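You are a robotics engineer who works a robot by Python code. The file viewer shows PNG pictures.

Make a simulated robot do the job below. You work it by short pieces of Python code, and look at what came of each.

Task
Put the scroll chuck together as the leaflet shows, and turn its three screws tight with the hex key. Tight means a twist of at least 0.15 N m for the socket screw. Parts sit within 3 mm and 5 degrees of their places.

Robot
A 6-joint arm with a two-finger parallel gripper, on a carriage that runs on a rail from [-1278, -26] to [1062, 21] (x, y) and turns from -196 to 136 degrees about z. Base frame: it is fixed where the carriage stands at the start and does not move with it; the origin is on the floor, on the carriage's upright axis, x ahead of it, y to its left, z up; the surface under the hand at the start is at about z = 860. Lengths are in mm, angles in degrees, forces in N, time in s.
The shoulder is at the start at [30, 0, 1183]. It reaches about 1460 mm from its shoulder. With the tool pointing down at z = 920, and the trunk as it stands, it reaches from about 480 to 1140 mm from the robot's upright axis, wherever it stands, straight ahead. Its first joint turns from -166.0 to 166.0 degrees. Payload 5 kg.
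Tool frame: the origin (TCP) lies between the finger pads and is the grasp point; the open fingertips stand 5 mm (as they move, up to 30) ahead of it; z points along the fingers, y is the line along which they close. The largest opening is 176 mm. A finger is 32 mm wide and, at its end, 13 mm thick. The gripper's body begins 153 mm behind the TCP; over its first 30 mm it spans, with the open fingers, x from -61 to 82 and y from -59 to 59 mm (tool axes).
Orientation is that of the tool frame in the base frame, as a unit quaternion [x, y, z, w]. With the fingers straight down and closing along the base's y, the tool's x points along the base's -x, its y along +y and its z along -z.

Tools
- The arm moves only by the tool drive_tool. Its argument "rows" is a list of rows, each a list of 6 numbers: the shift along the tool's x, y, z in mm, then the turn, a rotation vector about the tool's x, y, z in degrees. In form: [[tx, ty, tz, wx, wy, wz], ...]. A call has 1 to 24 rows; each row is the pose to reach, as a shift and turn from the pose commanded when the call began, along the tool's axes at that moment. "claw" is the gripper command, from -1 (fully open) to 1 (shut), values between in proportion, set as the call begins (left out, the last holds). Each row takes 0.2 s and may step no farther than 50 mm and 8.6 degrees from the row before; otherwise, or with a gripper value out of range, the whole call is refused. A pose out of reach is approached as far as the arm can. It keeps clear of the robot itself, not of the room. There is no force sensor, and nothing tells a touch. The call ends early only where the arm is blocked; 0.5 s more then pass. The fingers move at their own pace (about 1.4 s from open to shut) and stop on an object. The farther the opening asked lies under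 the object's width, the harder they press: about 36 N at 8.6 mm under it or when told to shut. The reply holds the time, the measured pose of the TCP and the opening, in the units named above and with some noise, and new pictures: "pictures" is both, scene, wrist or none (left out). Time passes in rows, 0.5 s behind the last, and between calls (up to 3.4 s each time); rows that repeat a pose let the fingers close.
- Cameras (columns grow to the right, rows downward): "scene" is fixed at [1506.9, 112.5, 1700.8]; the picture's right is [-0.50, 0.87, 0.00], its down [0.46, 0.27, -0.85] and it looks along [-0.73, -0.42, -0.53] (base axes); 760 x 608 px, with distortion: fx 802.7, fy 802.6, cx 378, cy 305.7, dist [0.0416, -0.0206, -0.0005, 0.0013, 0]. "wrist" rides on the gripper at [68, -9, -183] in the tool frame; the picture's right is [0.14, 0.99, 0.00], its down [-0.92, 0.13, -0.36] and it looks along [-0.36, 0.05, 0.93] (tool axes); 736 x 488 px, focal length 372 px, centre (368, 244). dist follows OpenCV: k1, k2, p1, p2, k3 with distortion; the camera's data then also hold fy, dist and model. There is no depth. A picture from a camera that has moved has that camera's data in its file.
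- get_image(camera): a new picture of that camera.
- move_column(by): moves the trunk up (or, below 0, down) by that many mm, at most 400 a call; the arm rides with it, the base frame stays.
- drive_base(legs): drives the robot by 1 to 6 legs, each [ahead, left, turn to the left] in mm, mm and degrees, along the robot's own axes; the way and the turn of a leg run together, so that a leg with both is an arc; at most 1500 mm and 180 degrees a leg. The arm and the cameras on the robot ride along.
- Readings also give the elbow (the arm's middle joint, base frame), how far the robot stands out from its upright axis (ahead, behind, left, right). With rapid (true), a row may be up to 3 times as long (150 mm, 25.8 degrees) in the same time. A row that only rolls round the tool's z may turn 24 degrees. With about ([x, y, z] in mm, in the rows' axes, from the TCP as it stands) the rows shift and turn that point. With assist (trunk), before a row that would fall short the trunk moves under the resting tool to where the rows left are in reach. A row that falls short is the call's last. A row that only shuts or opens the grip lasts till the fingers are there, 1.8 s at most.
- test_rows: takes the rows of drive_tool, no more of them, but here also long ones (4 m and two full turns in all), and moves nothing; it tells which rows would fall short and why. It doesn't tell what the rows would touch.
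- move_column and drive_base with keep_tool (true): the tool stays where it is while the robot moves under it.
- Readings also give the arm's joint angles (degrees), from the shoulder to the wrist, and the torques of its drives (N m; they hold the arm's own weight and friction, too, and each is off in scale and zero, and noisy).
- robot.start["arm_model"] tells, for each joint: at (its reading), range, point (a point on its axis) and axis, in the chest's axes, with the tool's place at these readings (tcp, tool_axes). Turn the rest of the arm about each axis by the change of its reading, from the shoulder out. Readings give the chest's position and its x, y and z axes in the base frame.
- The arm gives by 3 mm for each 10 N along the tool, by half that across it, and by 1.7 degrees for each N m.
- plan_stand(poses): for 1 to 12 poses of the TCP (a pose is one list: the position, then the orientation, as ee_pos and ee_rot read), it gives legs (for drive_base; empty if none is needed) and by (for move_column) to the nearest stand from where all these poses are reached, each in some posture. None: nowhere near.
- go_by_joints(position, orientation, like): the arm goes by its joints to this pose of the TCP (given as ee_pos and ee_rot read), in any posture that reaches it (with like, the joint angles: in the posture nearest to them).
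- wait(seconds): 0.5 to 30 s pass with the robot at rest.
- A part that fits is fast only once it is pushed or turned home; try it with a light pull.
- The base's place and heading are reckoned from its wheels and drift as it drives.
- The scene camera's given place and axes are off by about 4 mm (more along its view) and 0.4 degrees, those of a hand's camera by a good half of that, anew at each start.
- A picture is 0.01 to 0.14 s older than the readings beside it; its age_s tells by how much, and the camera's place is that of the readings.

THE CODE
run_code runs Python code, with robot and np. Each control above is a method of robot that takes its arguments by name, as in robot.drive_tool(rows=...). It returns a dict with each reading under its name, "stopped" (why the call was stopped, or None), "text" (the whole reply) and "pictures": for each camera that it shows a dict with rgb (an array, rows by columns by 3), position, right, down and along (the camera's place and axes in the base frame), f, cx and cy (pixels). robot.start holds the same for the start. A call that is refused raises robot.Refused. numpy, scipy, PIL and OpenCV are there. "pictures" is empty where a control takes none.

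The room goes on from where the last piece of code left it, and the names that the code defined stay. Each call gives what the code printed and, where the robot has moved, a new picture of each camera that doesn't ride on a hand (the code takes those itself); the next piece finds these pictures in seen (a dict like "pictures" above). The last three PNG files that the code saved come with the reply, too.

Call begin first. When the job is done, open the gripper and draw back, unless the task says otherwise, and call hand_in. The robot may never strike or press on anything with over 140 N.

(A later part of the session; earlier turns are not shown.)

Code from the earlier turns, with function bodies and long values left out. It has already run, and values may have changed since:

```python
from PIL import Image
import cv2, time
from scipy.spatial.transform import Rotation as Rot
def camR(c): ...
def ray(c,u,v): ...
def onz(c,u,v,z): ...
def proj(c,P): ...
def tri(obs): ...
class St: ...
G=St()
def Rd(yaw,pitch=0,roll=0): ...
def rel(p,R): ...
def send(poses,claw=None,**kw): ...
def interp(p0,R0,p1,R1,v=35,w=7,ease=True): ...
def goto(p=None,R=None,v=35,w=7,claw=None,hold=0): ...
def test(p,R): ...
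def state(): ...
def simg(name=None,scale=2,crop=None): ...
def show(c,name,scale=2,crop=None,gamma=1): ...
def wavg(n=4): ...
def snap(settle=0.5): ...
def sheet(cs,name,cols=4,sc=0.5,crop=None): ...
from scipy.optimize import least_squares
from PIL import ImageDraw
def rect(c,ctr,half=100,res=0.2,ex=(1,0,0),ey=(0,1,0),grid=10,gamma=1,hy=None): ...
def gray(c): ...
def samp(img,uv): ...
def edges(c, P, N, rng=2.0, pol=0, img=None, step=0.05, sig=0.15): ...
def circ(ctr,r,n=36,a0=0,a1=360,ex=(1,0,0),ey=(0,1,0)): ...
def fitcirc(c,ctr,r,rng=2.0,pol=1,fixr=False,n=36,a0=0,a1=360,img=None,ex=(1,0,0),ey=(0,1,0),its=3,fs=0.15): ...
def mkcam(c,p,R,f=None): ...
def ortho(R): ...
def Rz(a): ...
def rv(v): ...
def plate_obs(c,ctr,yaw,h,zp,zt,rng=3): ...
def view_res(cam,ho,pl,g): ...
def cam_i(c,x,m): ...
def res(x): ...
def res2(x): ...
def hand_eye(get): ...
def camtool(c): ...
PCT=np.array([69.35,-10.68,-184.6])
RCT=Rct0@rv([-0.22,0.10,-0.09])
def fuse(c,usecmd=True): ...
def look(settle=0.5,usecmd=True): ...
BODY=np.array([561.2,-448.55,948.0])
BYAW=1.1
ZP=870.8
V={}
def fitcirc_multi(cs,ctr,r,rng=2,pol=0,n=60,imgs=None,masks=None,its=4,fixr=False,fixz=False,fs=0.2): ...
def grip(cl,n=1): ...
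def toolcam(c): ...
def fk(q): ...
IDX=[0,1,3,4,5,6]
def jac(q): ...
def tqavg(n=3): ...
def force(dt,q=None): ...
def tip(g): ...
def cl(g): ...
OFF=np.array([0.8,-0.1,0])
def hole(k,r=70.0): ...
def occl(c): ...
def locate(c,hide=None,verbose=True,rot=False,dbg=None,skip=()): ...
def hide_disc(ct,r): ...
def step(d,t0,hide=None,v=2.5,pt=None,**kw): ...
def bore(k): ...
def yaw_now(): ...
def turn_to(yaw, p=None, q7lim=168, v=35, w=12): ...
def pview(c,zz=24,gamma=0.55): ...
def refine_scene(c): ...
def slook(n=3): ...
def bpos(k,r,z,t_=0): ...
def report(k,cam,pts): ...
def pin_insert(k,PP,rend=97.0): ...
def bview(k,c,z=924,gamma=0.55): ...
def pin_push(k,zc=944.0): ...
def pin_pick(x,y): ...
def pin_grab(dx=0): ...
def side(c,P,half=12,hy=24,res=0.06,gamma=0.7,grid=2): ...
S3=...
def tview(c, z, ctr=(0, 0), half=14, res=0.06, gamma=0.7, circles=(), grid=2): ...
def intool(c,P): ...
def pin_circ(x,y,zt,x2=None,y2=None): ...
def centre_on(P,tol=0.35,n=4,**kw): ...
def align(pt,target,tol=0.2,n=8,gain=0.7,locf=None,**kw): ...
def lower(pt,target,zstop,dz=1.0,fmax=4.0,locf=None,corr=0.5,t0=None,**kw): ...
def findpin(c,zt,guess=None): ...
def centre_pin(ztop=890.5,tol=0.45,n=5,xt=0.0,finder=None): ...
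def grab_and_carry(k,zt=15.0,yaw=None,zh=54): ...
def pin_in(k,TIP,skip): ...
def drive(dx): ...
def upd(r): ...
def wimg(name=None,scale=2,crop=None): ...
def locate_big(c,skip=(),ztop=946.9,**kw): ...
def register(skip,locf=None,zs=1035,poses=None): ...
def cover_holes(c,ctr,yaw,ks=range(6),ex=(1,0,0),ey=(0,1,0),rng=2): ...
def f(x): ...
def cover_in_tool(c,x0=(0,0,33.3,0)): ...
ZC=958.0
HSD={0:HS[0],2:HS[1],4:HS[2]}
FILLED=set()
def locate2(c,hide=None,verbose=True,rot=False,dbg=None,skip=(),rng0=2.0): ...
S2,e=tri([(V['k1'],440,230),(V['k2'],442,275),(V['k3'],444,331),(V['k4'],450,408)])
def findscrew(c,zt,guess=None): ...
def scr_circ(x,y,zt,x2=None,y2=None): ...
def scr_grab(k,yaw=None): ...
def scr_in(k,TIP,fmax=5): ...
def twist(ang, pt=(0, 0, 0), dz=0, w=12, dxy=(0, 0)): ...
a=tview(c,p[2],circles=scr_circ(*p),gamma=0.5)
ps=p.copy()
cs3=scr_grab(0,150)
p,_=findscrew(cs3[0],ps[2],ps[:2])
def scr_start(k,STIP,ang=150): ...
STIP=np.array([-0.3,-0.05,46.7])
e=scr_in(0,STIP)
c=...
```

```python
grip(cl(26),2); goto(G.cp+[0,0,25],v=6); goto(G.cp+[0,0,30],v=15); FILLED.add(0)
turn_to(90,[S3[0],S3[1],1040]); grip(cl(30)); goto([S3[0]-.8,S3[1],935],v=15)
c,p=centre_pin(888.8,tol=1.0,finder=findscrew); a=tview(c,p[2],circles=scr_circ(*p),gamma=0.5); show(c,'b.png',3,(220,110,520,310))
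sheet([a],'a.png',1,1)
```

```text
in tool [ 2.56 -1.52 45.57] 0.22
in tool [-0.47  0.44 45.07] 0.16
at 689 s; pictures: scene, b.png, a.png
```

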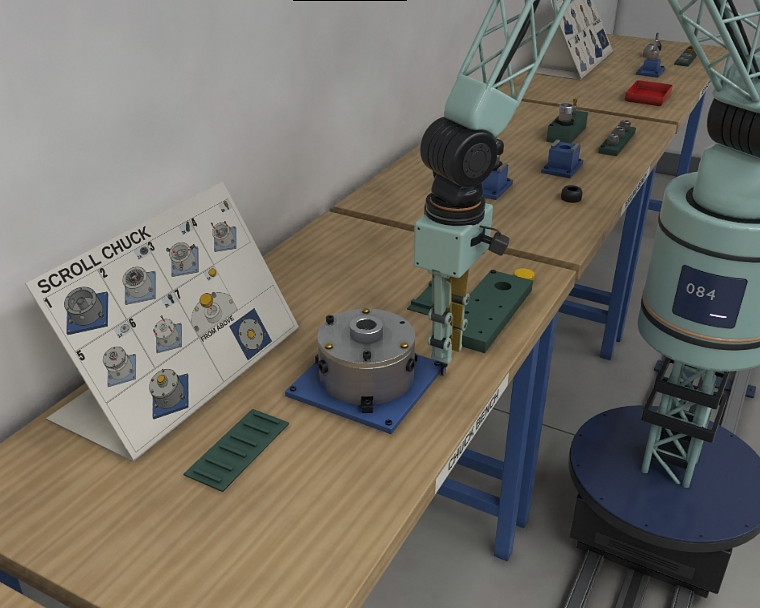

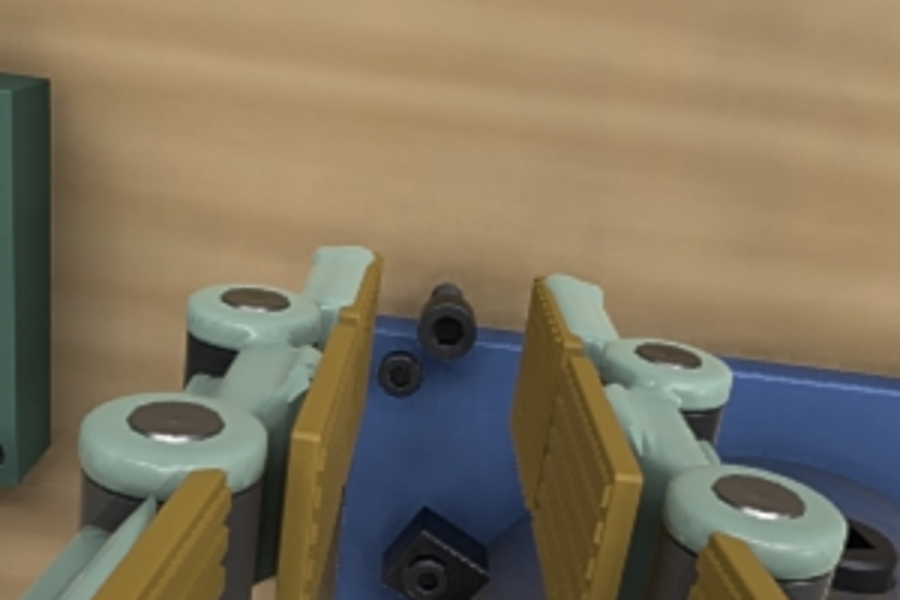

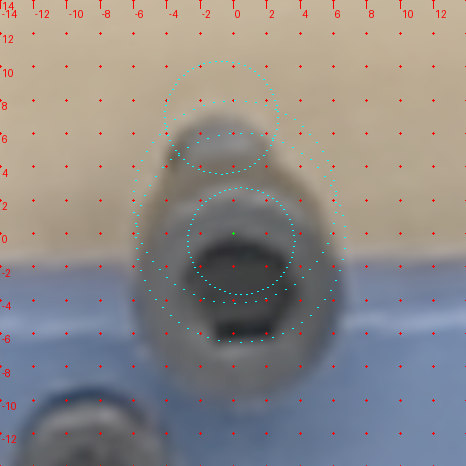

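```python
def findscrew(c,zt,guess=None):
    tc=toolcam(c); bl=c['rgb'].max(2).astype(float)
    if guess is None:
        best=None; P,N=circ([0,0,0],1,24,80,280)
        for x in np.arange(-8,8.1,0.5):
            for y in np.arange(-6.5,6.6,0.5):
                C=np.array([x,y,zt+.7]); sc=np.percentile(samp(bl,proj(tc,C+N*7.4))-samp(bl,proj(tc,C+N*5.4)),30)
                if best is None or sc>best[0]: best=(sc,x,y)
        guess=best[1:]
    ct,r,e=fitcirc(tc,[guess[0],guess[1],zt+.7],6.3,1.2,1,fixr=True,n=40,a0=80,a1=280,img=bl)
    return np.array([ct[0],ct[1],zt]),e
c,p=centre_pin(888.8,tol=1.0,finder=findscrew); a=tview(c,p[2],circles=scr_circ(*p),gamma=0.5)
goto([G.cp[0],G.cp[1],908],v=8); c,p=centre_pin(888.8,finder=findscrew); ps=p.copy()
sheet([a,tview(c,p[2],circles=scr_circ(*p),gamma=0.5),tview(c,p[2],gamma=0.5)],'a.png',3,1)
```

```text
in tool [-4.08  0.38 45.07] 0.05
in tool [ 0.15  0.79 46.18] 0.08
in tool [ 4.01  0.39 19.54] 0.26
in tool [-0.78 -0.55 20.07] 0.18
in tool [ 0.13  0.23 19.36] 0.32
at 695 s; pictures: scene, a.png
```

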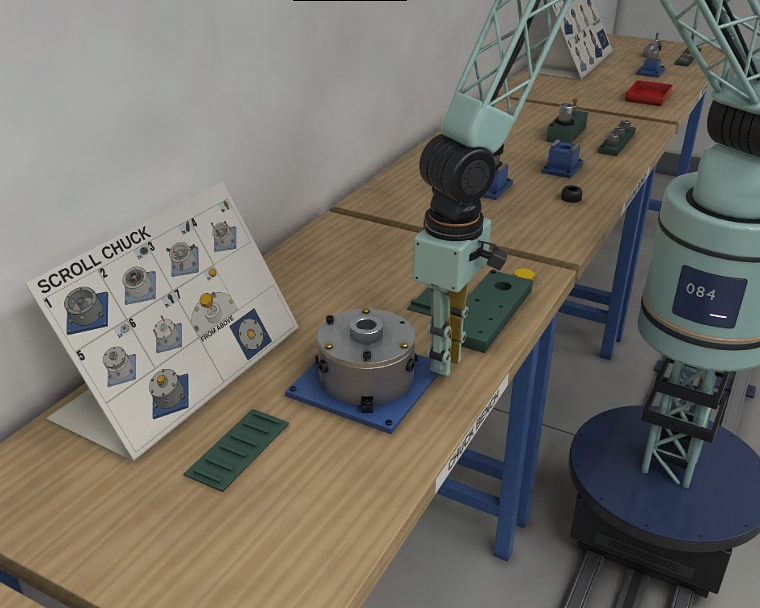

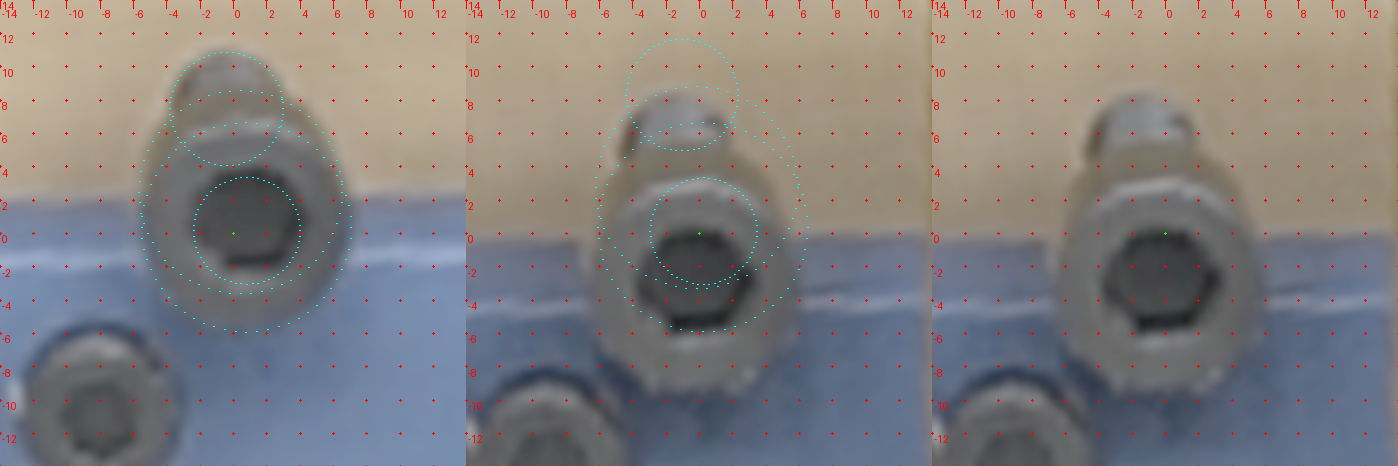

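```python
ps=np.array([-3.3,-0.2,19.5])
cs3=scr_grab(2,150)
for x in cs3: print(findscrew(x,ps[2],ps[:2]))
p,_=findscrew(cs3[1],ps[2],ps[:2])
sheet([tview(x,ps[2],circles=scr_circ(*p),gamma=0.5) for x in cs3],'a.png',3,1)
cam=locate2(cs3[2],skip=(2,),dbg='b.png')
```

```text
gap 13.2
p [ 500.38 -413.3  1016.14] dp [1.01 1.15 0.14] dR [-0.17 -0.19  0.14] gap 13.2 q [ 31.5  37.9   0.  100.    0.   41.9  -1.8] tq [  1.12 -75.41   1.32 -17.68  -0.4    0.04  -0.07] t 705.1
(array([-3.47, -0.04, 19.5 ]), np.float64(0.05502634130525812))
(array([-3.64, -0.11, 19.5 ]), np.float64(0.08191577748852849))
(array([-3.37, -0.07, 19.5 ]), np.float64(0.04453865955694035))
locate shift [-0.04 -0.54 -0.3   0.   -0.    0.03] n 79 med 0.12 P [ 500.2  -414.55 1015.43] P-cmd [ 0.83 -0.1  -0.57]
at 705 s; pictures: scene, a.png, b.png
```

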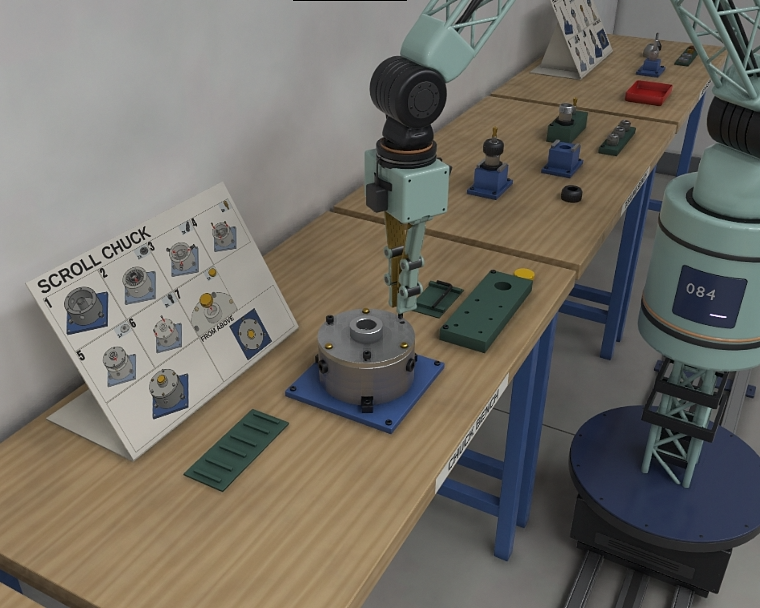

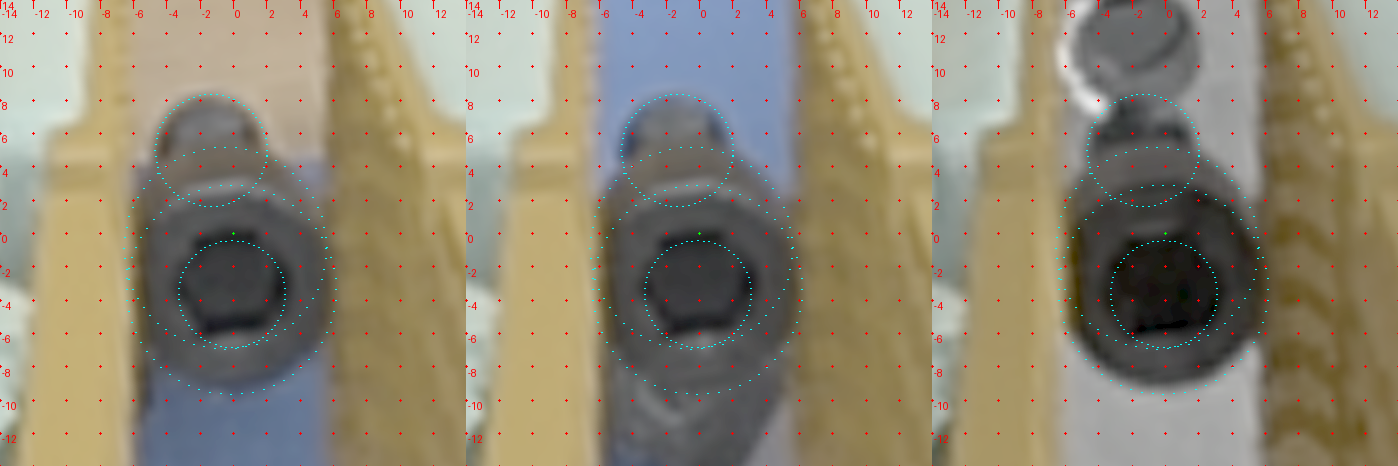

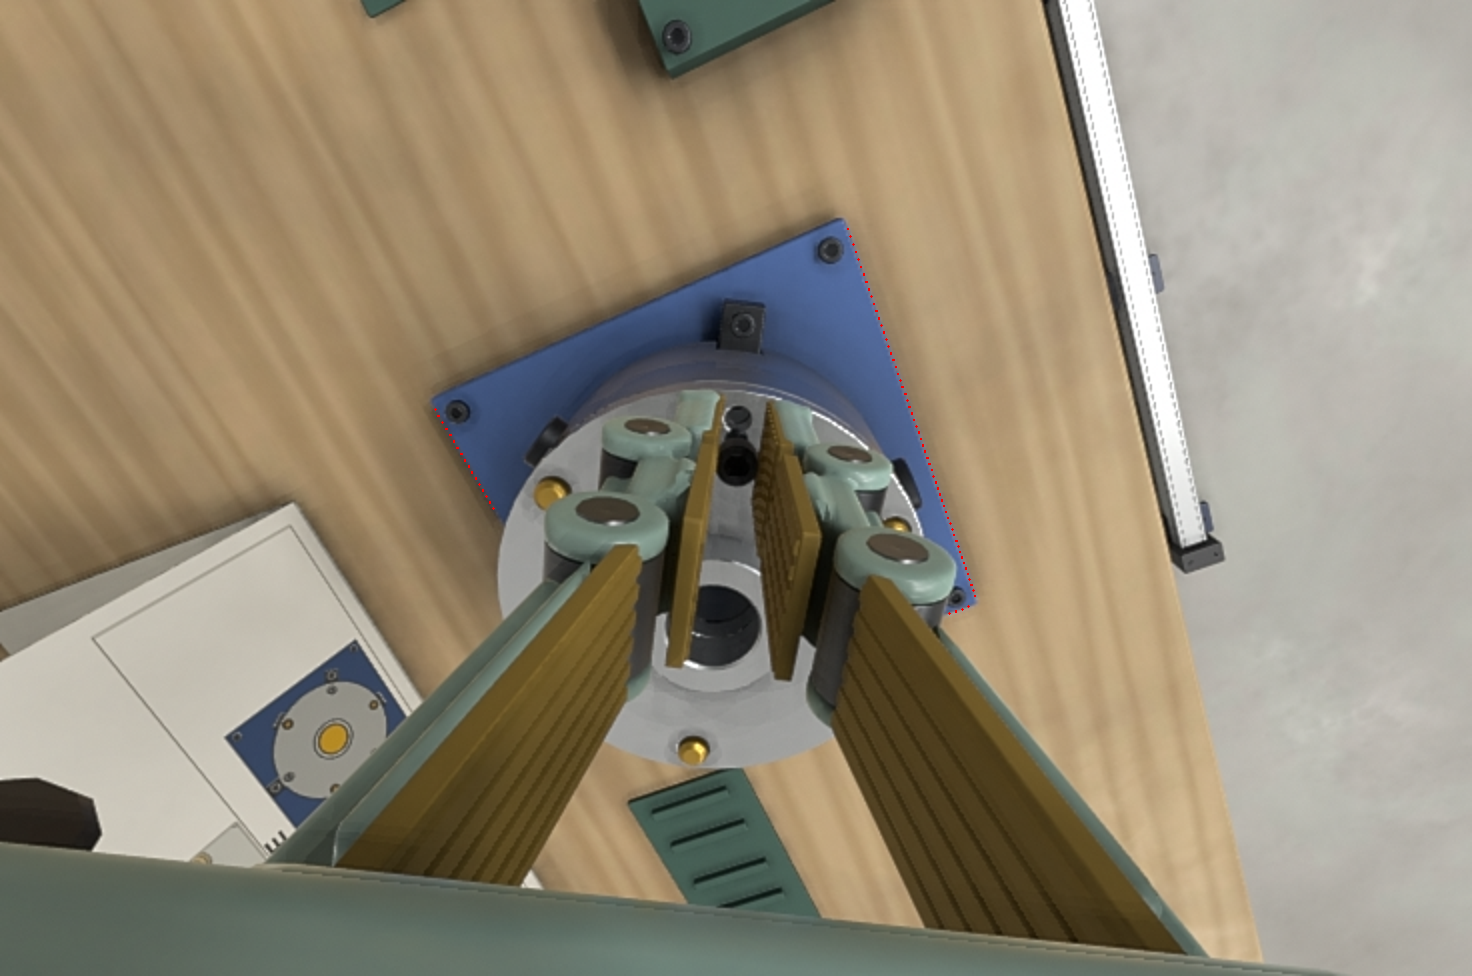

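```python
def locate2(c,hide=None,verbose=True,rot=False,dbg=None,skip=(),rng0=2.0):
    m=occl(c); cam=c; x=np.zeros(6); R0=camR(c); p0=c['position']
    br=c['rgb'][...,2].astype(float)-c['rgb'][...,0]; g=gray(c)
    def vis(cam,P):
        u=proj(cam,P); ok=(u[:,0]>5)&(u[:,0]<730)&(u[:,1]>5)&(u[:,1]<420+0.12*u[:,0]*0.7)
        ui=np.clip(u.round().astype(int),0,[735,487]); ok&=m[ui[:,1],ui[:,0]]==0
        if hide is not None: ok&=~hide(cam,P)
        return ok
    for it,rng in enumerate([rng0,1.2,0.8,0.8]):
        ob=[]
        for k in (0,2,4):
            if k in skip or k in FILLED: continue
            P,N=circ(HSD[k],4.42,20); ok=vis(cam,P)
            if ok.sum()<14: continue
            t,sg,u=edges(cam,P[ok],N[ok],rng,1,g); w=np.clip(sg/40,0,1)*(sg>12)/0.2
            ob.append((P[ok],N[ok],u,w))
        for k in range(4):
            Rk=Rz(BYAW+90*k); n=Rk[:,0]; tt=Rk[:,1]; cp=cam['position']
            near=(cp-BODY)@n>100; zp=ZP-(9.5 if near else 0); pc=np.array([BODY[0],BODY[1],zp])
            P=np.array([pc+n*99.93+tt*s_ for s_ in np.linspace(-95,95,58)])
            Q=cp+(P-cp)*((ZC-cp[2])/(zp-cp[2])); ok=(np.hypot(*(Q-BODY)[:,:2].T)>85)&vis(cam,P)
            Q=cp+(P-cp)*((915-cp[2])/(zp-cp[2])); ok&=(np.hypot(*(Q-BODY)[:,:2].T)>85)
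            if ok.sum()<3: continue
            N=np.tile(n,(ok.sum(),1)); t,sg,u=edges(cam,P[ok],N,rng+0.5,-1,br,sig=0.3)
            ob.append((P[ok],N,u,(sg>18)/(0.8 if near else 0.4)))
        P,N,u,w=[np.concatenate([o[i] for o in ob]) for i in range(4)]
        dc=np.c_[(u[:,0]-c['cx'])/c['f'],(u[:,1]-c['cy'])/c['f'],np.ones(len(u))]
        def f(x):
            R=rv(x[3:])@R0; p=p0+R0[:,2]*200+x[:3]-R[:,2]*200
            d=dc@R.T; Q=p+d*((P[:,2]-p[2])/d[:,2])[:,None]
            return np.r_[w*((Q-P)*N).sum(1),x[:3]/np.array([1.5,1.5,0.8]),x[3:]/np.array([0.03,0.03,0.1])/(3 if rot else 1)]
        o=least_squares(f,x,loss='cauchy'); x=o.x
        R=rv(x[3:])@R0; cam=mkcam(c,p0+R0[:,2]*200+x[:3]-R[:,2]*200,R)
    cam['R']=R@RCT.T; cam['P']=cam['position']-cam['R']@PCT
    if verbose: print('locate shift',x,'n',(w>0).sum(),'med',np.median(np.abs(o.fun[:-6][w>0])).round(2),'P',cam['P'],'P-cmd',cam['P']-c['cp'])
    if dbg:
        im=Image.fromarray(c['rgb']).resize((1472,976),Image.BICUBIC); d=ImageDraw.Draw(im)
        for uu,ww in zip(u,w):
            if ww>0: d.ellipse([uu[0]*2,uu[1]*2,uu[0]*2+1.5,uu[1]*2+1.5],fill=(255,0,0))
        im.save(dbg)
    return cam
cam=locate2(cs3[2],skip=(2,))
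print(fitcirc(cam,HSD[2],4.42,1.5,1,fixr=True)[0]-HSD[2])
STIP=np.array([-3.55,-0.1,47.5])
e=scr_in(2,STIP)
if e[2]<-12: c=scr_start(2,STIP); sheet([tview(c,ps[2],gamma=0.45)],'a.png',1,1)
```

```text
locate shift [-0.15 -0.54 -0.25  0.   -0.    0.03] n 137 med 0.07 P [ 500.09 -414.55 1015.47] P-cmd [ 0.72 -0.11 -0.53]
[-0.26  0.18  0.  ]
locate shift [-0.14 -0.54 -0.29  0.   -0.    0.03] n 137 med 0.06 P [ 500.13 -414.58 1015.47] P-cmd [ 0.76 -0.14 -0.53]
[ 3.2  -1.8   9.98]
 align e [0.27 0.32 2.16]
 e [-0.26  1.19  1.12] P-cmd [ 0.54  1.28 -0.22] F [ 0.    0.33 -0.24] gap 13.2
 e [-0.82 -0.34  1.1 ] P-cmd [-0.18  0.04  0.76] F [ 0.   -0.1  -0.41] gap 13.2
 e [ 0.15  0.25 -0.87] P-cmd [ 0.59  0.54 -0.21] F [-0.01  0.46 -0.51] gap 13.2
 e [ 0.18  0.23 -0.89] P-cmd [0.66 0.6  0.77] F [ 0.05  0.44 -0.36] gap 13.2
 e [-0.21  0.09 -2.31] P-cmd [0.33 0.54 0.35] F [ 0.29  0.17 -0.44] gap 13.2
 e [-0.09 -0.07 -3.21] P-cmd [0.46 0.34 0.46] F [ 0.29  0.08 -0.44] gap 13.2
 e [-0.56 -0.15 -5.94] P-cmd [-0.08  0.27  0.23] F [ 0.12  0.28 -0.55] gap 13.2
 e [-0.35 -0.33 -9.08] P-cmd [ 0.03 -0.01 -0.41] F [ 0.14 -0.07 -0.55] gap 13.2
 e [  0.69  -0.63 -10.26] P-cmd [ 0.79 -0.36 -0.4 ] F [ 0.15  0.16 -1.06] gap 13.2
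 e [  0.41  -0.44 -11.65] P-cmd [ 0.84 -0.43 -0.58] F [-0.5   0.27 -0.48] gap 13.2
 e [ -0.33   0.24 -13.05] P-cmd [ 0.19  0.3  -0.79] F [-0.65 -0.97 -0.89] gap 13.2
 e [ -0.64  -0.02 -14.55] P-cmd [-0.18  0.1  -1.09] F [-1.3  -1.22 -1.85] gap 13.2
 e [ -0.63  -0.   -14.54] P-cmd [-0.35  0.13  0.12] F [-2.91 -1.48  1.9 ] gap 13.2
 e [ -0.63  -0.01 -14.57] P-cmd [-0.56  0.14  1.29] F [-3.24 -1.75  4.46] gap 13.2
 e [ -0.65  -0.01 -14.55] P-cmd [-0.79  0.13  2.51] F [-3.4  -1.7   7.19] gap 13.2
-0.0 e [  0.06  -0.08 -14.71] P-cmd [ 0.03 -0.31  2.88] F [-3.14 -0.48  6.84] tq7 -0.115 148.3
e [  0.02  -0.07 -14.78] P-cmd [ 0.   -0.35 -1.36] F [-2.22  0.1  -3.99]
e [  0.07  -0.07 -14.73] P-cmd [ 0.05 -0.36 -0.02] F [-2.87  0.04  1.61]
at 732 s; pictures: scene, a.png
```

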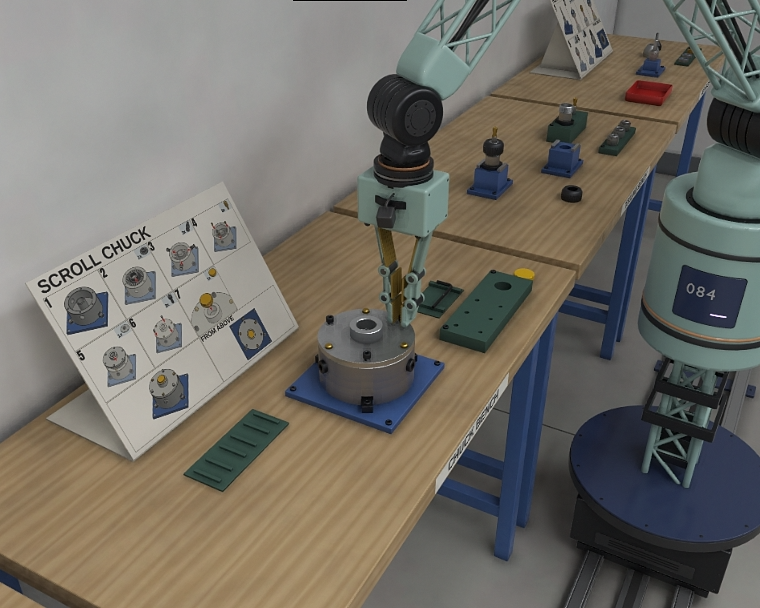

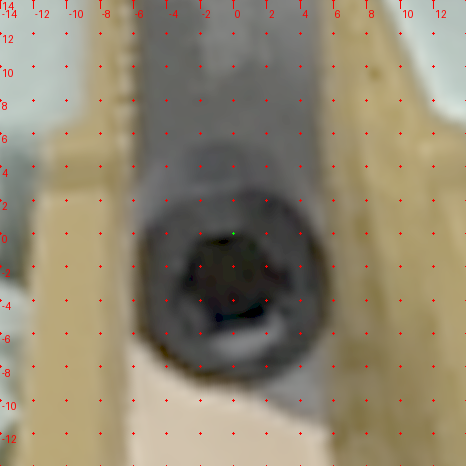

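```python
grip(cl(26),2); goto(G.cp+[0,0,25],v=6); goto(G.cp+[0,0,30],v=15); FILLED.add(2)
turn_to(90,[400,-430,1040]); grip(cl(130)); goto([262,-455,990]); goto([262,-455,925],Rd(90,15),v=15); V['k5']=look(); 
goto([262,-455,960],Rd(90,0),v=15); turn_to(180,[262,-455,960]); goto([262,-455,935],Rd(180,15),v=15); V['k6']=look()
goto([262,-455,960],Rd(180,0),v=15); turn_to(270,[262,-455,960]); goto([262,-470,935],Rd(270,-25),v=15); V['k7']=look(); state()
sheet([rect(V[k],[262,-455,876],60,0.17,hy=40,grid=5,gamma=0.5) for k in ('k5','k6','k7','k3')],'a.png',2,1)
show(V['k7'],'b.png',4,(190,110,550,360),0.6)
```

```text
p [ 263.12 -469.34  936.64] dp [1.12 0.66 1.64] dR [-0.01  0.02 -0.14] gap 130.5 q [  54.6   43.     0.   107.9   18.3   51.4 -158.9] tq [  0.46 -75.15   1.16 -12.08   0.01   0.85  -0.04] t 753.2
at 753 s; pictures: scene, a.png, b.png
```

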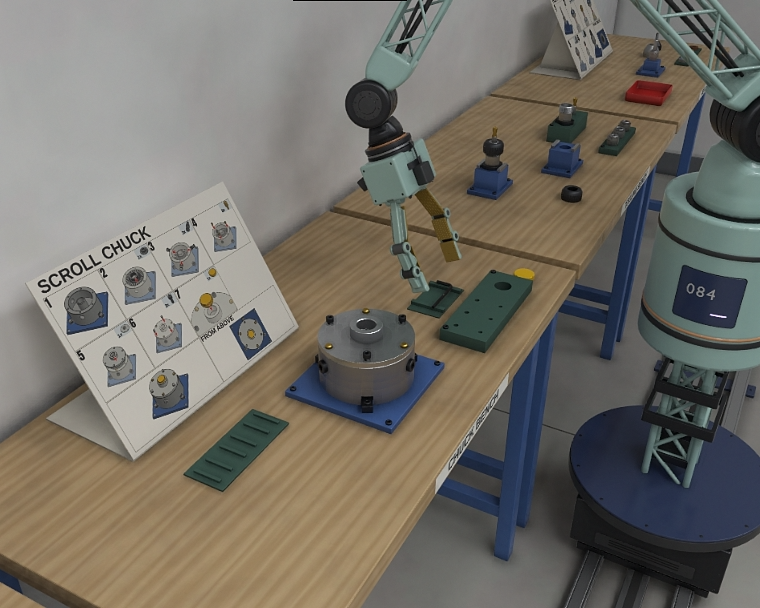

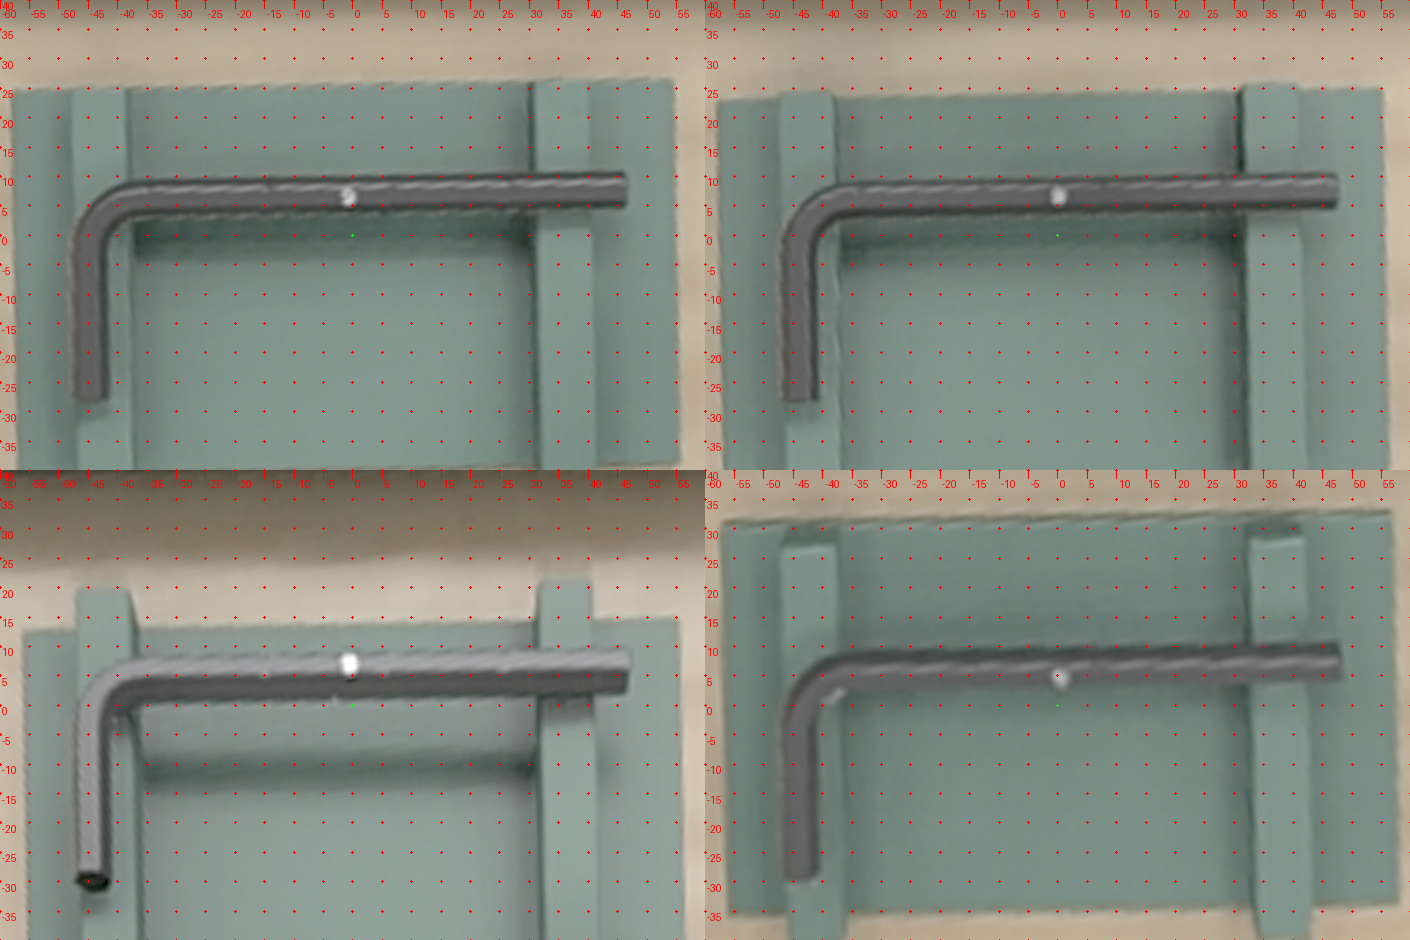

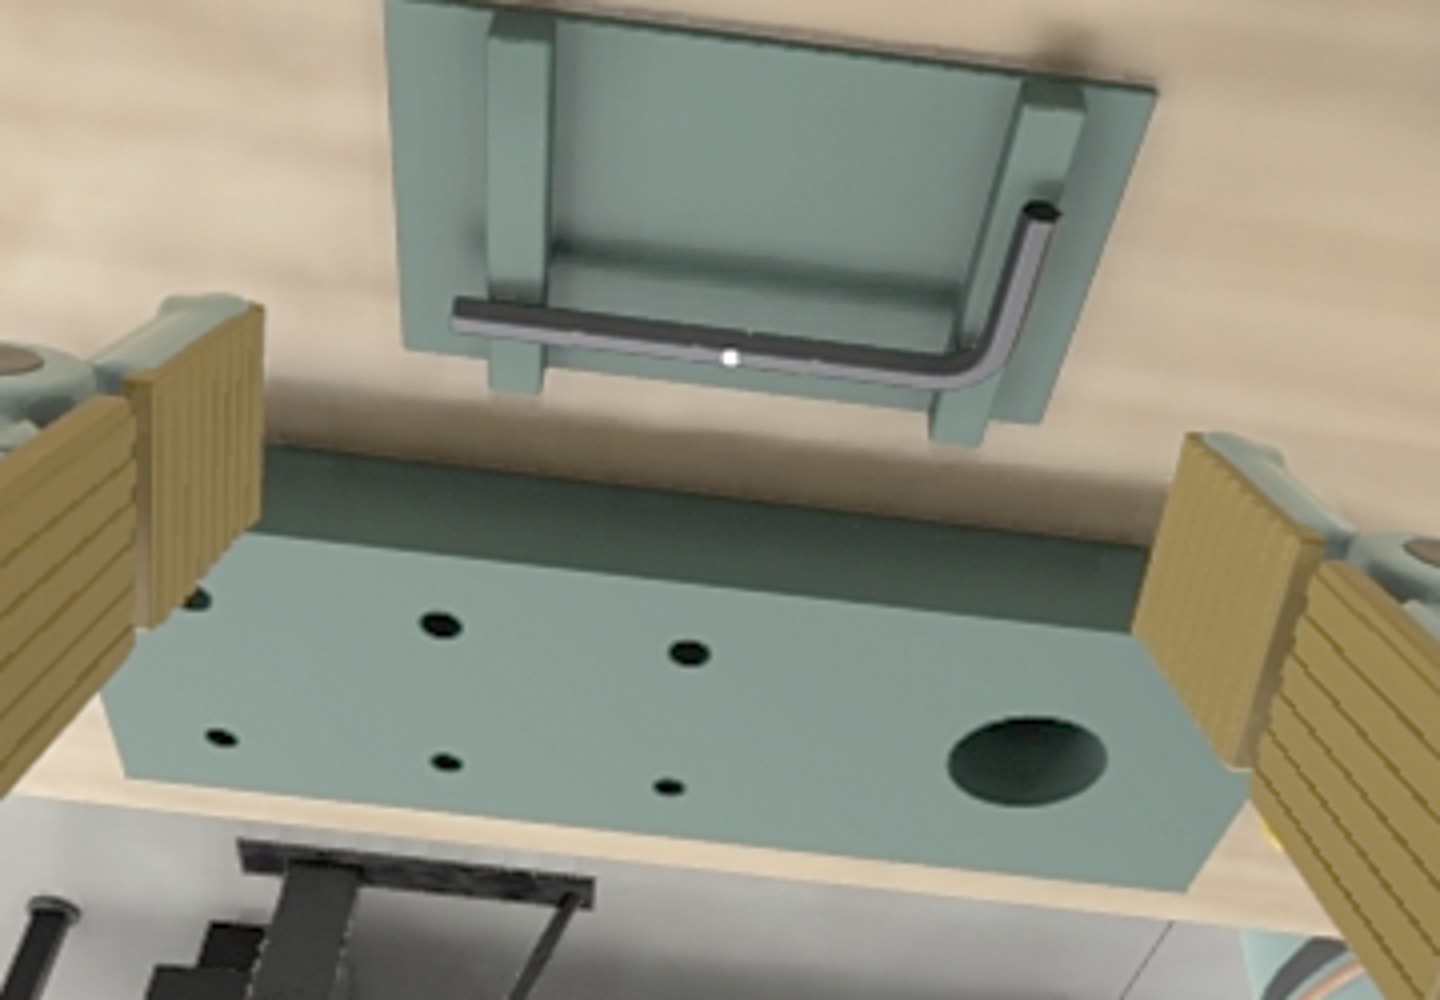

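```python
goto([262,-440,980],Rd(270,0),v=15)
gs=[tri([(V['k1'],a,b),(V['k2'],c_,d),(V['k3'],e_,f_),(V['k4'],g_,h_)])[0] for a,b,c_,d,e_,f_,g_,h_ in [(337,104,333,148,353,230,360,318),(407,113,401,157,415,237,421,325),(343,27,341,82,359,170,367,265),(418,37,409,91,425,178,431,272)]]
print(np.array(gs))
BH=[]
for g_,r0 in zip(gs,(4.3,4.3,3.5,3.5)):
    x,e=fitcirc_multi([V[k] for k in ('k1','k2','k3','k4','k7')],g_,r0,1.5,1,n=30); BH.append(x); print(x,e)
print(tri([(V[k],*proj(V[k],[262+dx,-455+dy,876])[0]) for k,dx,dy in (('k5',-0.6,6.6),('k6',0.2,6.6),('k7',-0.5,7.0),('k3',0.4,4.6))]))
ims=[]
for x in (BH[1],BH[3]):
    goto(np.array([x[0],x[1],925])-Rd(270)@np.array([PCT[0],PCT[1],0])-OFF,v=20); c=look(); V['bh%d'%len(ims)]=c
    print(fitcirc(c,x[:3],x[3],1.5,1)); ims.append(rect(c,x[:3],9,0.04,grid=1,gamma=0.4))
sheet(ims,'a.png',2,1); show(c,'b.png',2,None,0.6)
```

```text
[[ 260.62 -378.2   884.68]
 [ 310.7  -377.4   885.08]
 [ 259.67 -330.37  884.58]
 [ 309.62 -329.36  884.89]]
[ 260.34 -378.47  884.95    4.37] 0.19873255735538792
[ 310.3  -377.53  884.94    4.35] 0.1975081276744646
[ 259.51 -330.47  884.76    3.63] 0.22418484732898164
[ 309.42 -329.55  884.79    3.61] 0.24883404054192199
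(array([ 261.84, -448.81,  877.67]), [array([0.7, 0.8]), array([-0.4, -0.4]), array([-0.5,  0.6]), array([-0.5, -0.7])])
(array([ 311.16, -377.26,  884.94]), np.float64(4.411286982580961), np.float64(0.041951015133144434))
(array([ 309.06, -328.88,  884.79]), np.float64(3.707302448794051), np.float64(0.004583900251319013))
at 759 s; pictures: scene, a.png, b.png
```

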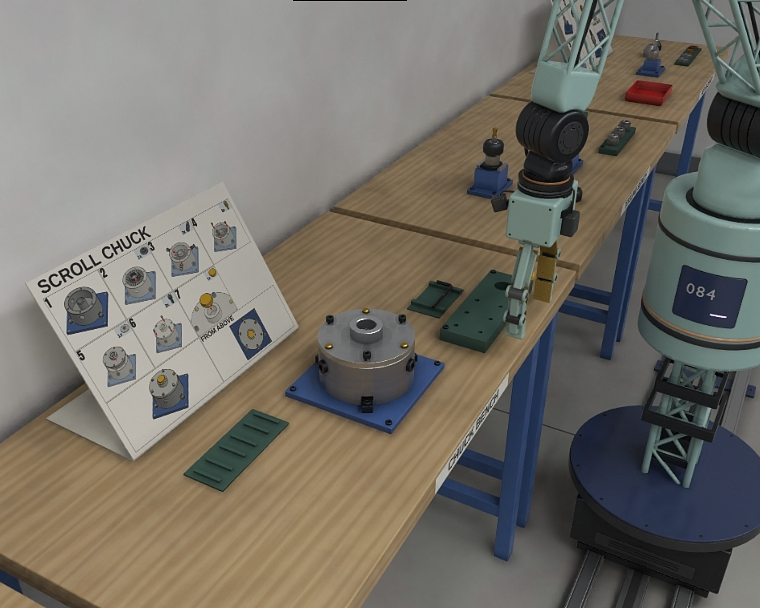

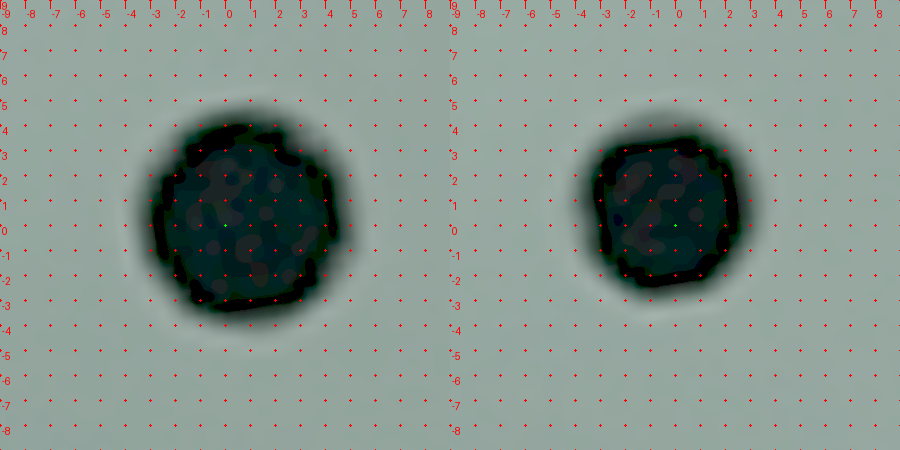

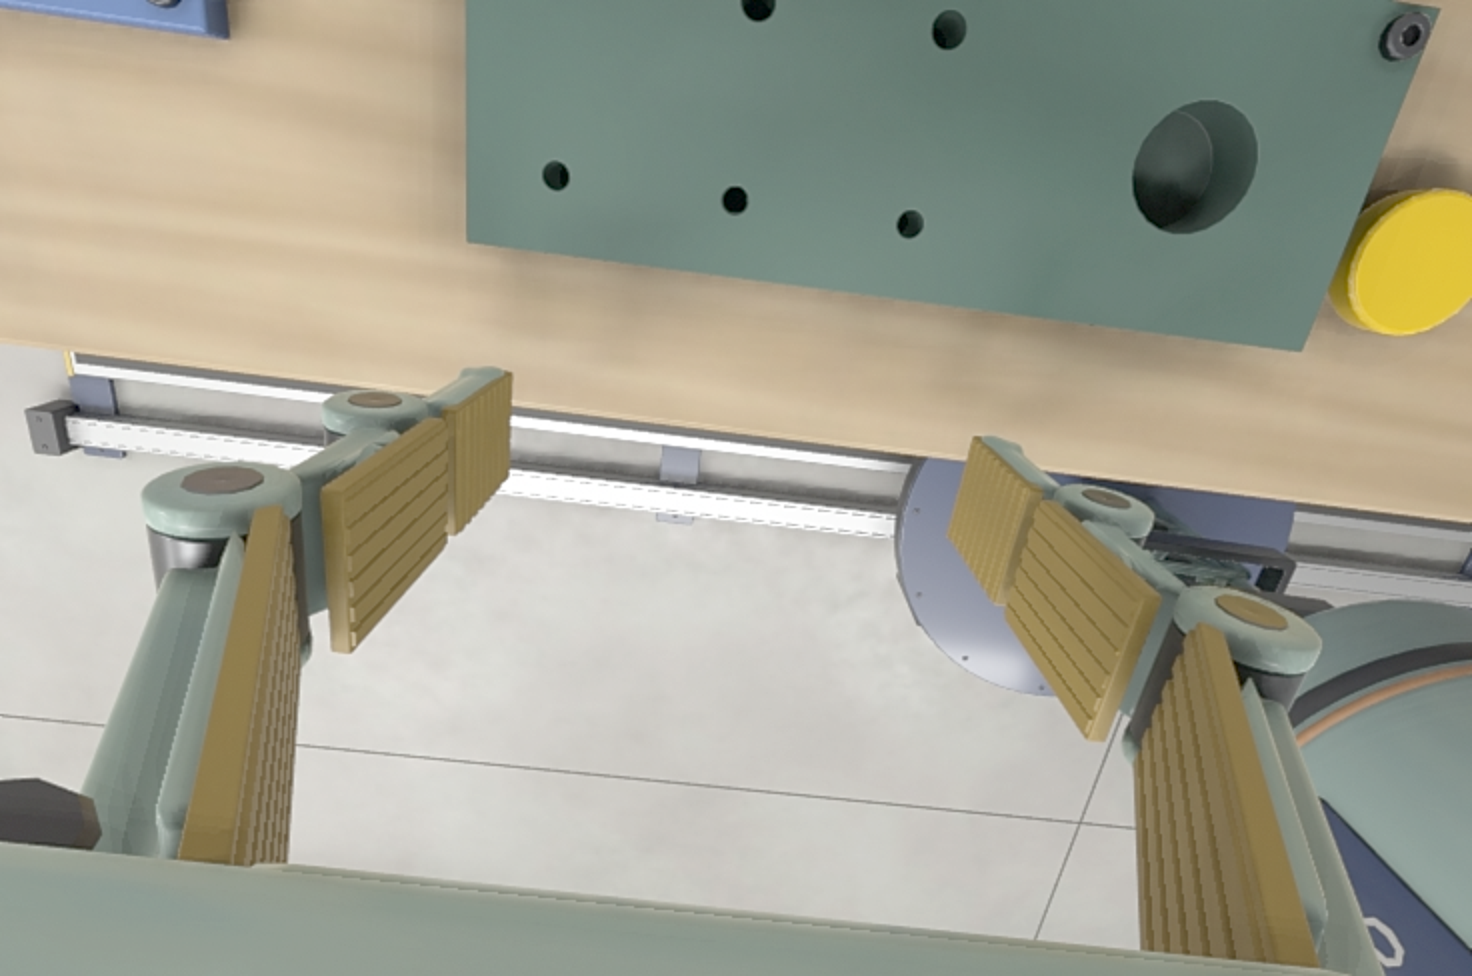

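```python
def ik(p,R,q0):
    ch=np.array(G.r['chest position']); A=np.array(G.r['chest axes']).T
    pl=A.T@(G.Rw.T@(np.array(p,float)-G.tw)-ch); Rl=A.T@G.Rw.T@R
    def f(x):
        q=np.zeros(7); q[IDX]=x; t,T,_,_=fk(q); return np.r_[t-pl,np.degrees(Rot.from_matrix(ortho(T)@Rl.T).as_rotvec())*5]
    o=least_squares(f,np.array(q0)[IDX]); q=np.zeros(7); q[IDX]=o.x; return q,np.abs(o.fun).max()
def simulate(way,q0=None,p0=None,R0=None):
    q=G.q.copy() if q0 is None else q0; p=G.cp if p0 is None else p0; R=G.cR if R0 is None else R0
    for p1,R1 in way:
        mn=999; mx=0
        for pp,RR in interp(p,R,p1,R1,40,8,False):
            qn,e=ik(pp,RR,q); mx=max(mx,np.abs(qn-q).max()); q=qn; mn=min(mn,abs(q[5]))
        p,R=np.array(p1,float),R1; print(np.array(p1),'q',q,'err',round(e,2),'min|q6|',round(mn,1),'max step',round(mx,1))
    return q
KY=1.0
simulate([([300,-400,1000],Rd(200)),([280,-440,1000],Rd(100)),([262,-448,1000],Rd(KY)),([242,-448,970],Rd(KY,45)),([242,-448,897],Rd(KY,45)),([242,-448,990],Rd(KY,45)),
  ([260,-420,990],Rd(KY+30,45)@Rz(-60)),([280,-400,990],Rd(KY+45,45)@Rz(-120)),([300,-360,990],Rd(KY+45,45)@Rz(-180)),([300,-340,945],Rd(KY+45,45)@Rz(-180))]);
```

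```text
[ 300 -400 1000] q [ 40.26  29.02   0.   123.34   0.    27.63 -60.48] err 0.0 min|q6| 14.1 max step 6.7
[ 280 -440 1000] q [ 44.25  29.67   0.   121.81   0.    28.52  35.54] err 0.0 min|q6| 27.7 max step 7.4
[ 262 -448 1000] q [ 45.94  29.3    0.   122.68   0.    28.02 132.84] err 0.0 min|q6| 28.0 max step 7.5
[ 242 -448  970] q [ 68.8   36.95   0.   141.8  108.8   44.59   1.67] err 0.0 min|q6| 17.2 max step 35.0
[ 242 -448  897] q [ 68.8   45.62   0.   141.54 116.27  47.83  -9.11] err 0.0 min|q6| 46.1 max step 5.8
[ 242 -448  990] q [ 68.8   34.59   0.   141.63 106.32  43.83   5.12] err 0.0 min|q6| 43.8 max step 5.3
[ 260 -420  990] q [ 67.21  37.3    0.   129.12  69.13  48.47 -41.93] err 0.0 min|q6| 44.9 max step 5.2
[ 280 -400  990] q [ 63.32  39.08   0.   122.81  56.3   53.23 -98.56] err 0.0 min|q6| 49.4 max step 6.7
[ 300 -360  990] q [  59.94   38.13    0.    126.1    60.67   51.17 -160.43] err 0.0 min|q6| 51.2 max step 7.7
[ 300 -340  945] q [  58.98   41.85    0.    128.47   66.16   48.25 -167.44] err 0.0 min|q6| 48.3 max step 3.6
at 759 s; pictures: none, as the robot has not moved
```

```python
for az in (15,30,45,60,75,90,105):
    q,e=ik([300,-340,940],Rd(az,45)@Rz(-180),np.array([59,42,0,128,66,48,-167.])); print(az,q,round(e,2))
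goto([300,-400,1000],claw=cl(20)); turn_to(100,[280,-440,1000]); turn_to(KY,[262,-448,1000]); 
goto([250,-448.5,985],Rd(KY,25),w=3); goto([242,-448.5,960],Rd(KY,45),w=3); c=look(); state(); show(c,'a.png',2,None,0.7)
```

```text
15 [  58.9    40.44    0.    143.95  109.97   46.36 -185.84] 0.0
30 [  59.87   41.      0.    136.53   87.44   45.06 -176.51] 0.0
45 [  59.08   42.23    0.    128.96   67.72   47.78 -168.46] 0.0
60 [  57.05   43.88    0.    121.64   52.04   52.87 -163.83] 0.0
75 [  54.16   45.71    0.    114.87   39.71   58.82 -162.52] 0.0
90 [  50.68   47.48    0.    108.93   29.58   64.63 -163.78] 0.0
105 [  46.79   49.02    0.    104.11   20.74   69.6  -166.92] 0.0
p [ 243.34 -449.11  961.44] dp [ 1.34 -0.61  1.44] dR [ 0.12  0.18 -0.15] gap 19.4 q [ 68.5  38.    0.  141.7 110.   44.8   0.6] tq [  0.67 -59.83   1.32  -3.88  -0.27   1.6   -0.13] t 774.5
at 774 s; pictures: scene, a.png
```

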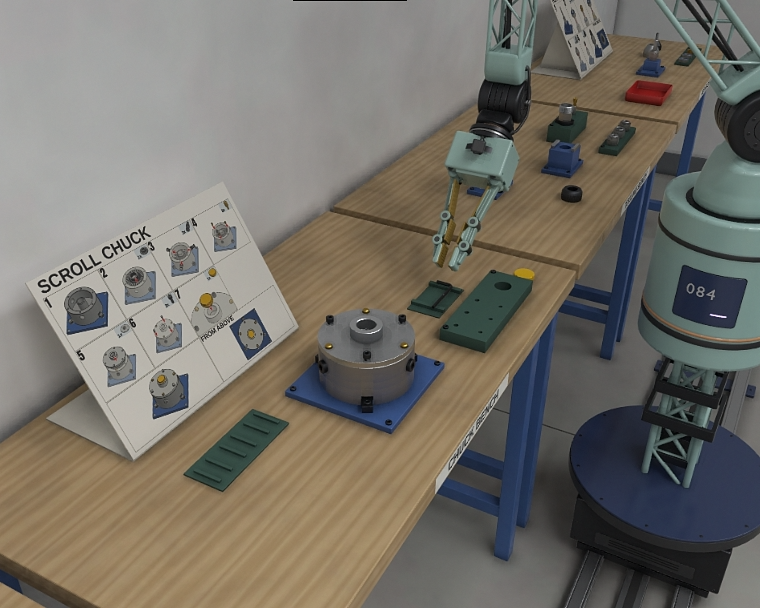

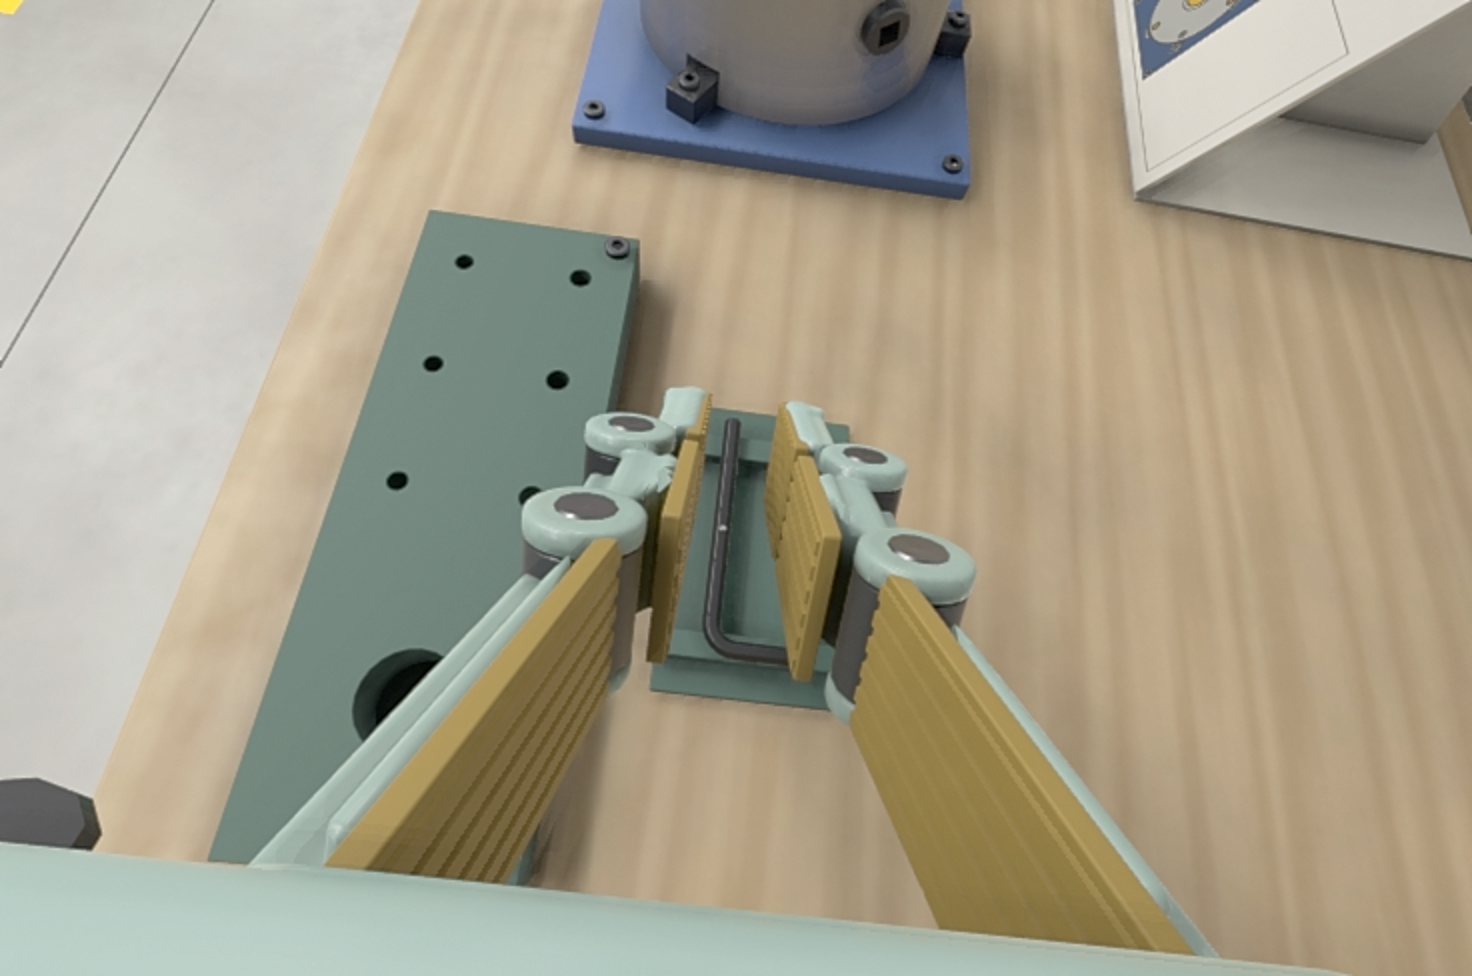

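```python
ZB=884.85
BHS=[(np.array([260.34+50*i*np.cos(np.radians(1.08)),-378.47+50*i*np.sin(np.radians(1.08)),ZB]),4.38) for i in range(3)]+[(np.array([259.45+50*i*np.cos(np.radians(1.08)),-330.48+50*i*np.sin(np.radians(1.08)),ZB]),3.64) for i in range(3)]
def locate3(c,verbose=True,skip=(),dbg=None,hide=None):
    a=c['rgb'].astype(float); r_,g_,b_=a[...,0],a[...,1],a[...,2]
    m=cv2.dilate(cv2.morphologyEx((((b_<0.5*r_)&(r_>45))|((g_>r_*1.07)&(g_>150))).astype(np.uint8),cv2.MORPH_OPEN,np.ones((3,3),np.uint8)),np.ones((5,5),np.uint8))
    cam=c; x=np.zeros(6); R0=camR(c); p0=c['position']; ob=[]
    for k,(h,r) in enumerate(BHS):
        if k in skip: continue
        u=proj(c,circ(h,r+1,12)[0]); ui=u.round().astype(int)
        if u.min()<4 or u[:,0].max()>731 or u[:,1].max()>425 or m[ui[:,1],ui[:,0]].any(): continue
        ct,rr,e=fitcirc(c,h,r,2.5,1)
        if abs(rr-r)<0.35 and e<0.12: ob.append((k,h,proj(c,ct)[0]))
    def mk(x):
        R=rv(x[3:])@R0; return mkcam(c,p0+R0[:,2]*200+x[:3]-R[:,2]*200,R)
    f=lambda x: np.concatenate([(proj(mk(x),h)[0]-u)/0.15 for k,h,u in ob]+[x[:3]/0.8,x[3:]/0.06])
    o=least_squares(f,x,loss='soft_l1'); cam=mk(o.x); cam['R']=camR(cam)@RCT.T; cam['P']=cam['position']-cam['R']@PCT; cam['n']=len(ob)
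    if verbose: print('locate3',o.x,[k for k,_,_ in ob],np.abs(o.fun[:-6]).max().round(2) if ob else None,'P',cam['P'],'P-cmd',cam['P']-c['cp'])
    return cam
def kview(cam,z=875.2,res=0.1): return rect(cam,[262,-452,z],56,res,hy=16,grid=2,gamma=0.5)
goto([241.5,-448.3,915],v=8); c=look(); cam=locate3(c); a=kview(cam); t0=tqavg(2)
for z in (905,900,897.5):
    goto([G.cp[0],G.cp[1],z],v=3); F=force(tqavg(1)-t0); c=look(0); cam=locate3(c); print(F)
    if F[2]>4: break
sheet([a,kview(cam)],'a.png',1,1); show(c,'b.png',3,(220,60,520,360),0.7)
print(intool(cam,[308.7,-447.3,875.2]),intool(cam,[250,-448.3,875.2]))
```

```text
locate3 [ 1.32 -0.62  0.74  0.   -0.02  0.03] [0, 1, 2, 3, 4, 5] 0.37 P [ 243.36 -449.41  916.02] P-cmd [ 1.86 -1.11  1.02]
locate3 [ 0.81 -1.27  1.36  0.01 -0.02  0.01] [0, 1, 2, 3, 4, 5] 0.41 P [ 243.55 -449.35  906.55] P-cmd [ 2.05 -1.05  1.55]
[ 0.36 -0.47 -0.37]
locate3 [ 0.5  -1.11  0.07  0.01  0.   -0.05] [0, 1, 2, 3, 4, 5] 0.32 P [ 242.71 -449.85  900.78] P-cmd [ 1.21 -1.55  0.78]
[ 0.19 -0.63 -0.42]
locate3 [ 1.11 -0.7   1.08  0.03 -0.02  0.02] [0, 1, 2, 3, 4, 5] 0.69 P [ 242.65 -449.82  899.11] P-cmd [ 1.15 -1.52  1.61]
[ 1.01 -0.64 -1.3 ]
[29.86 -1.52 63.62] [-11.68  -1.36  22.13]
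at 782 s; pictures: scene, a.png, b.png
```

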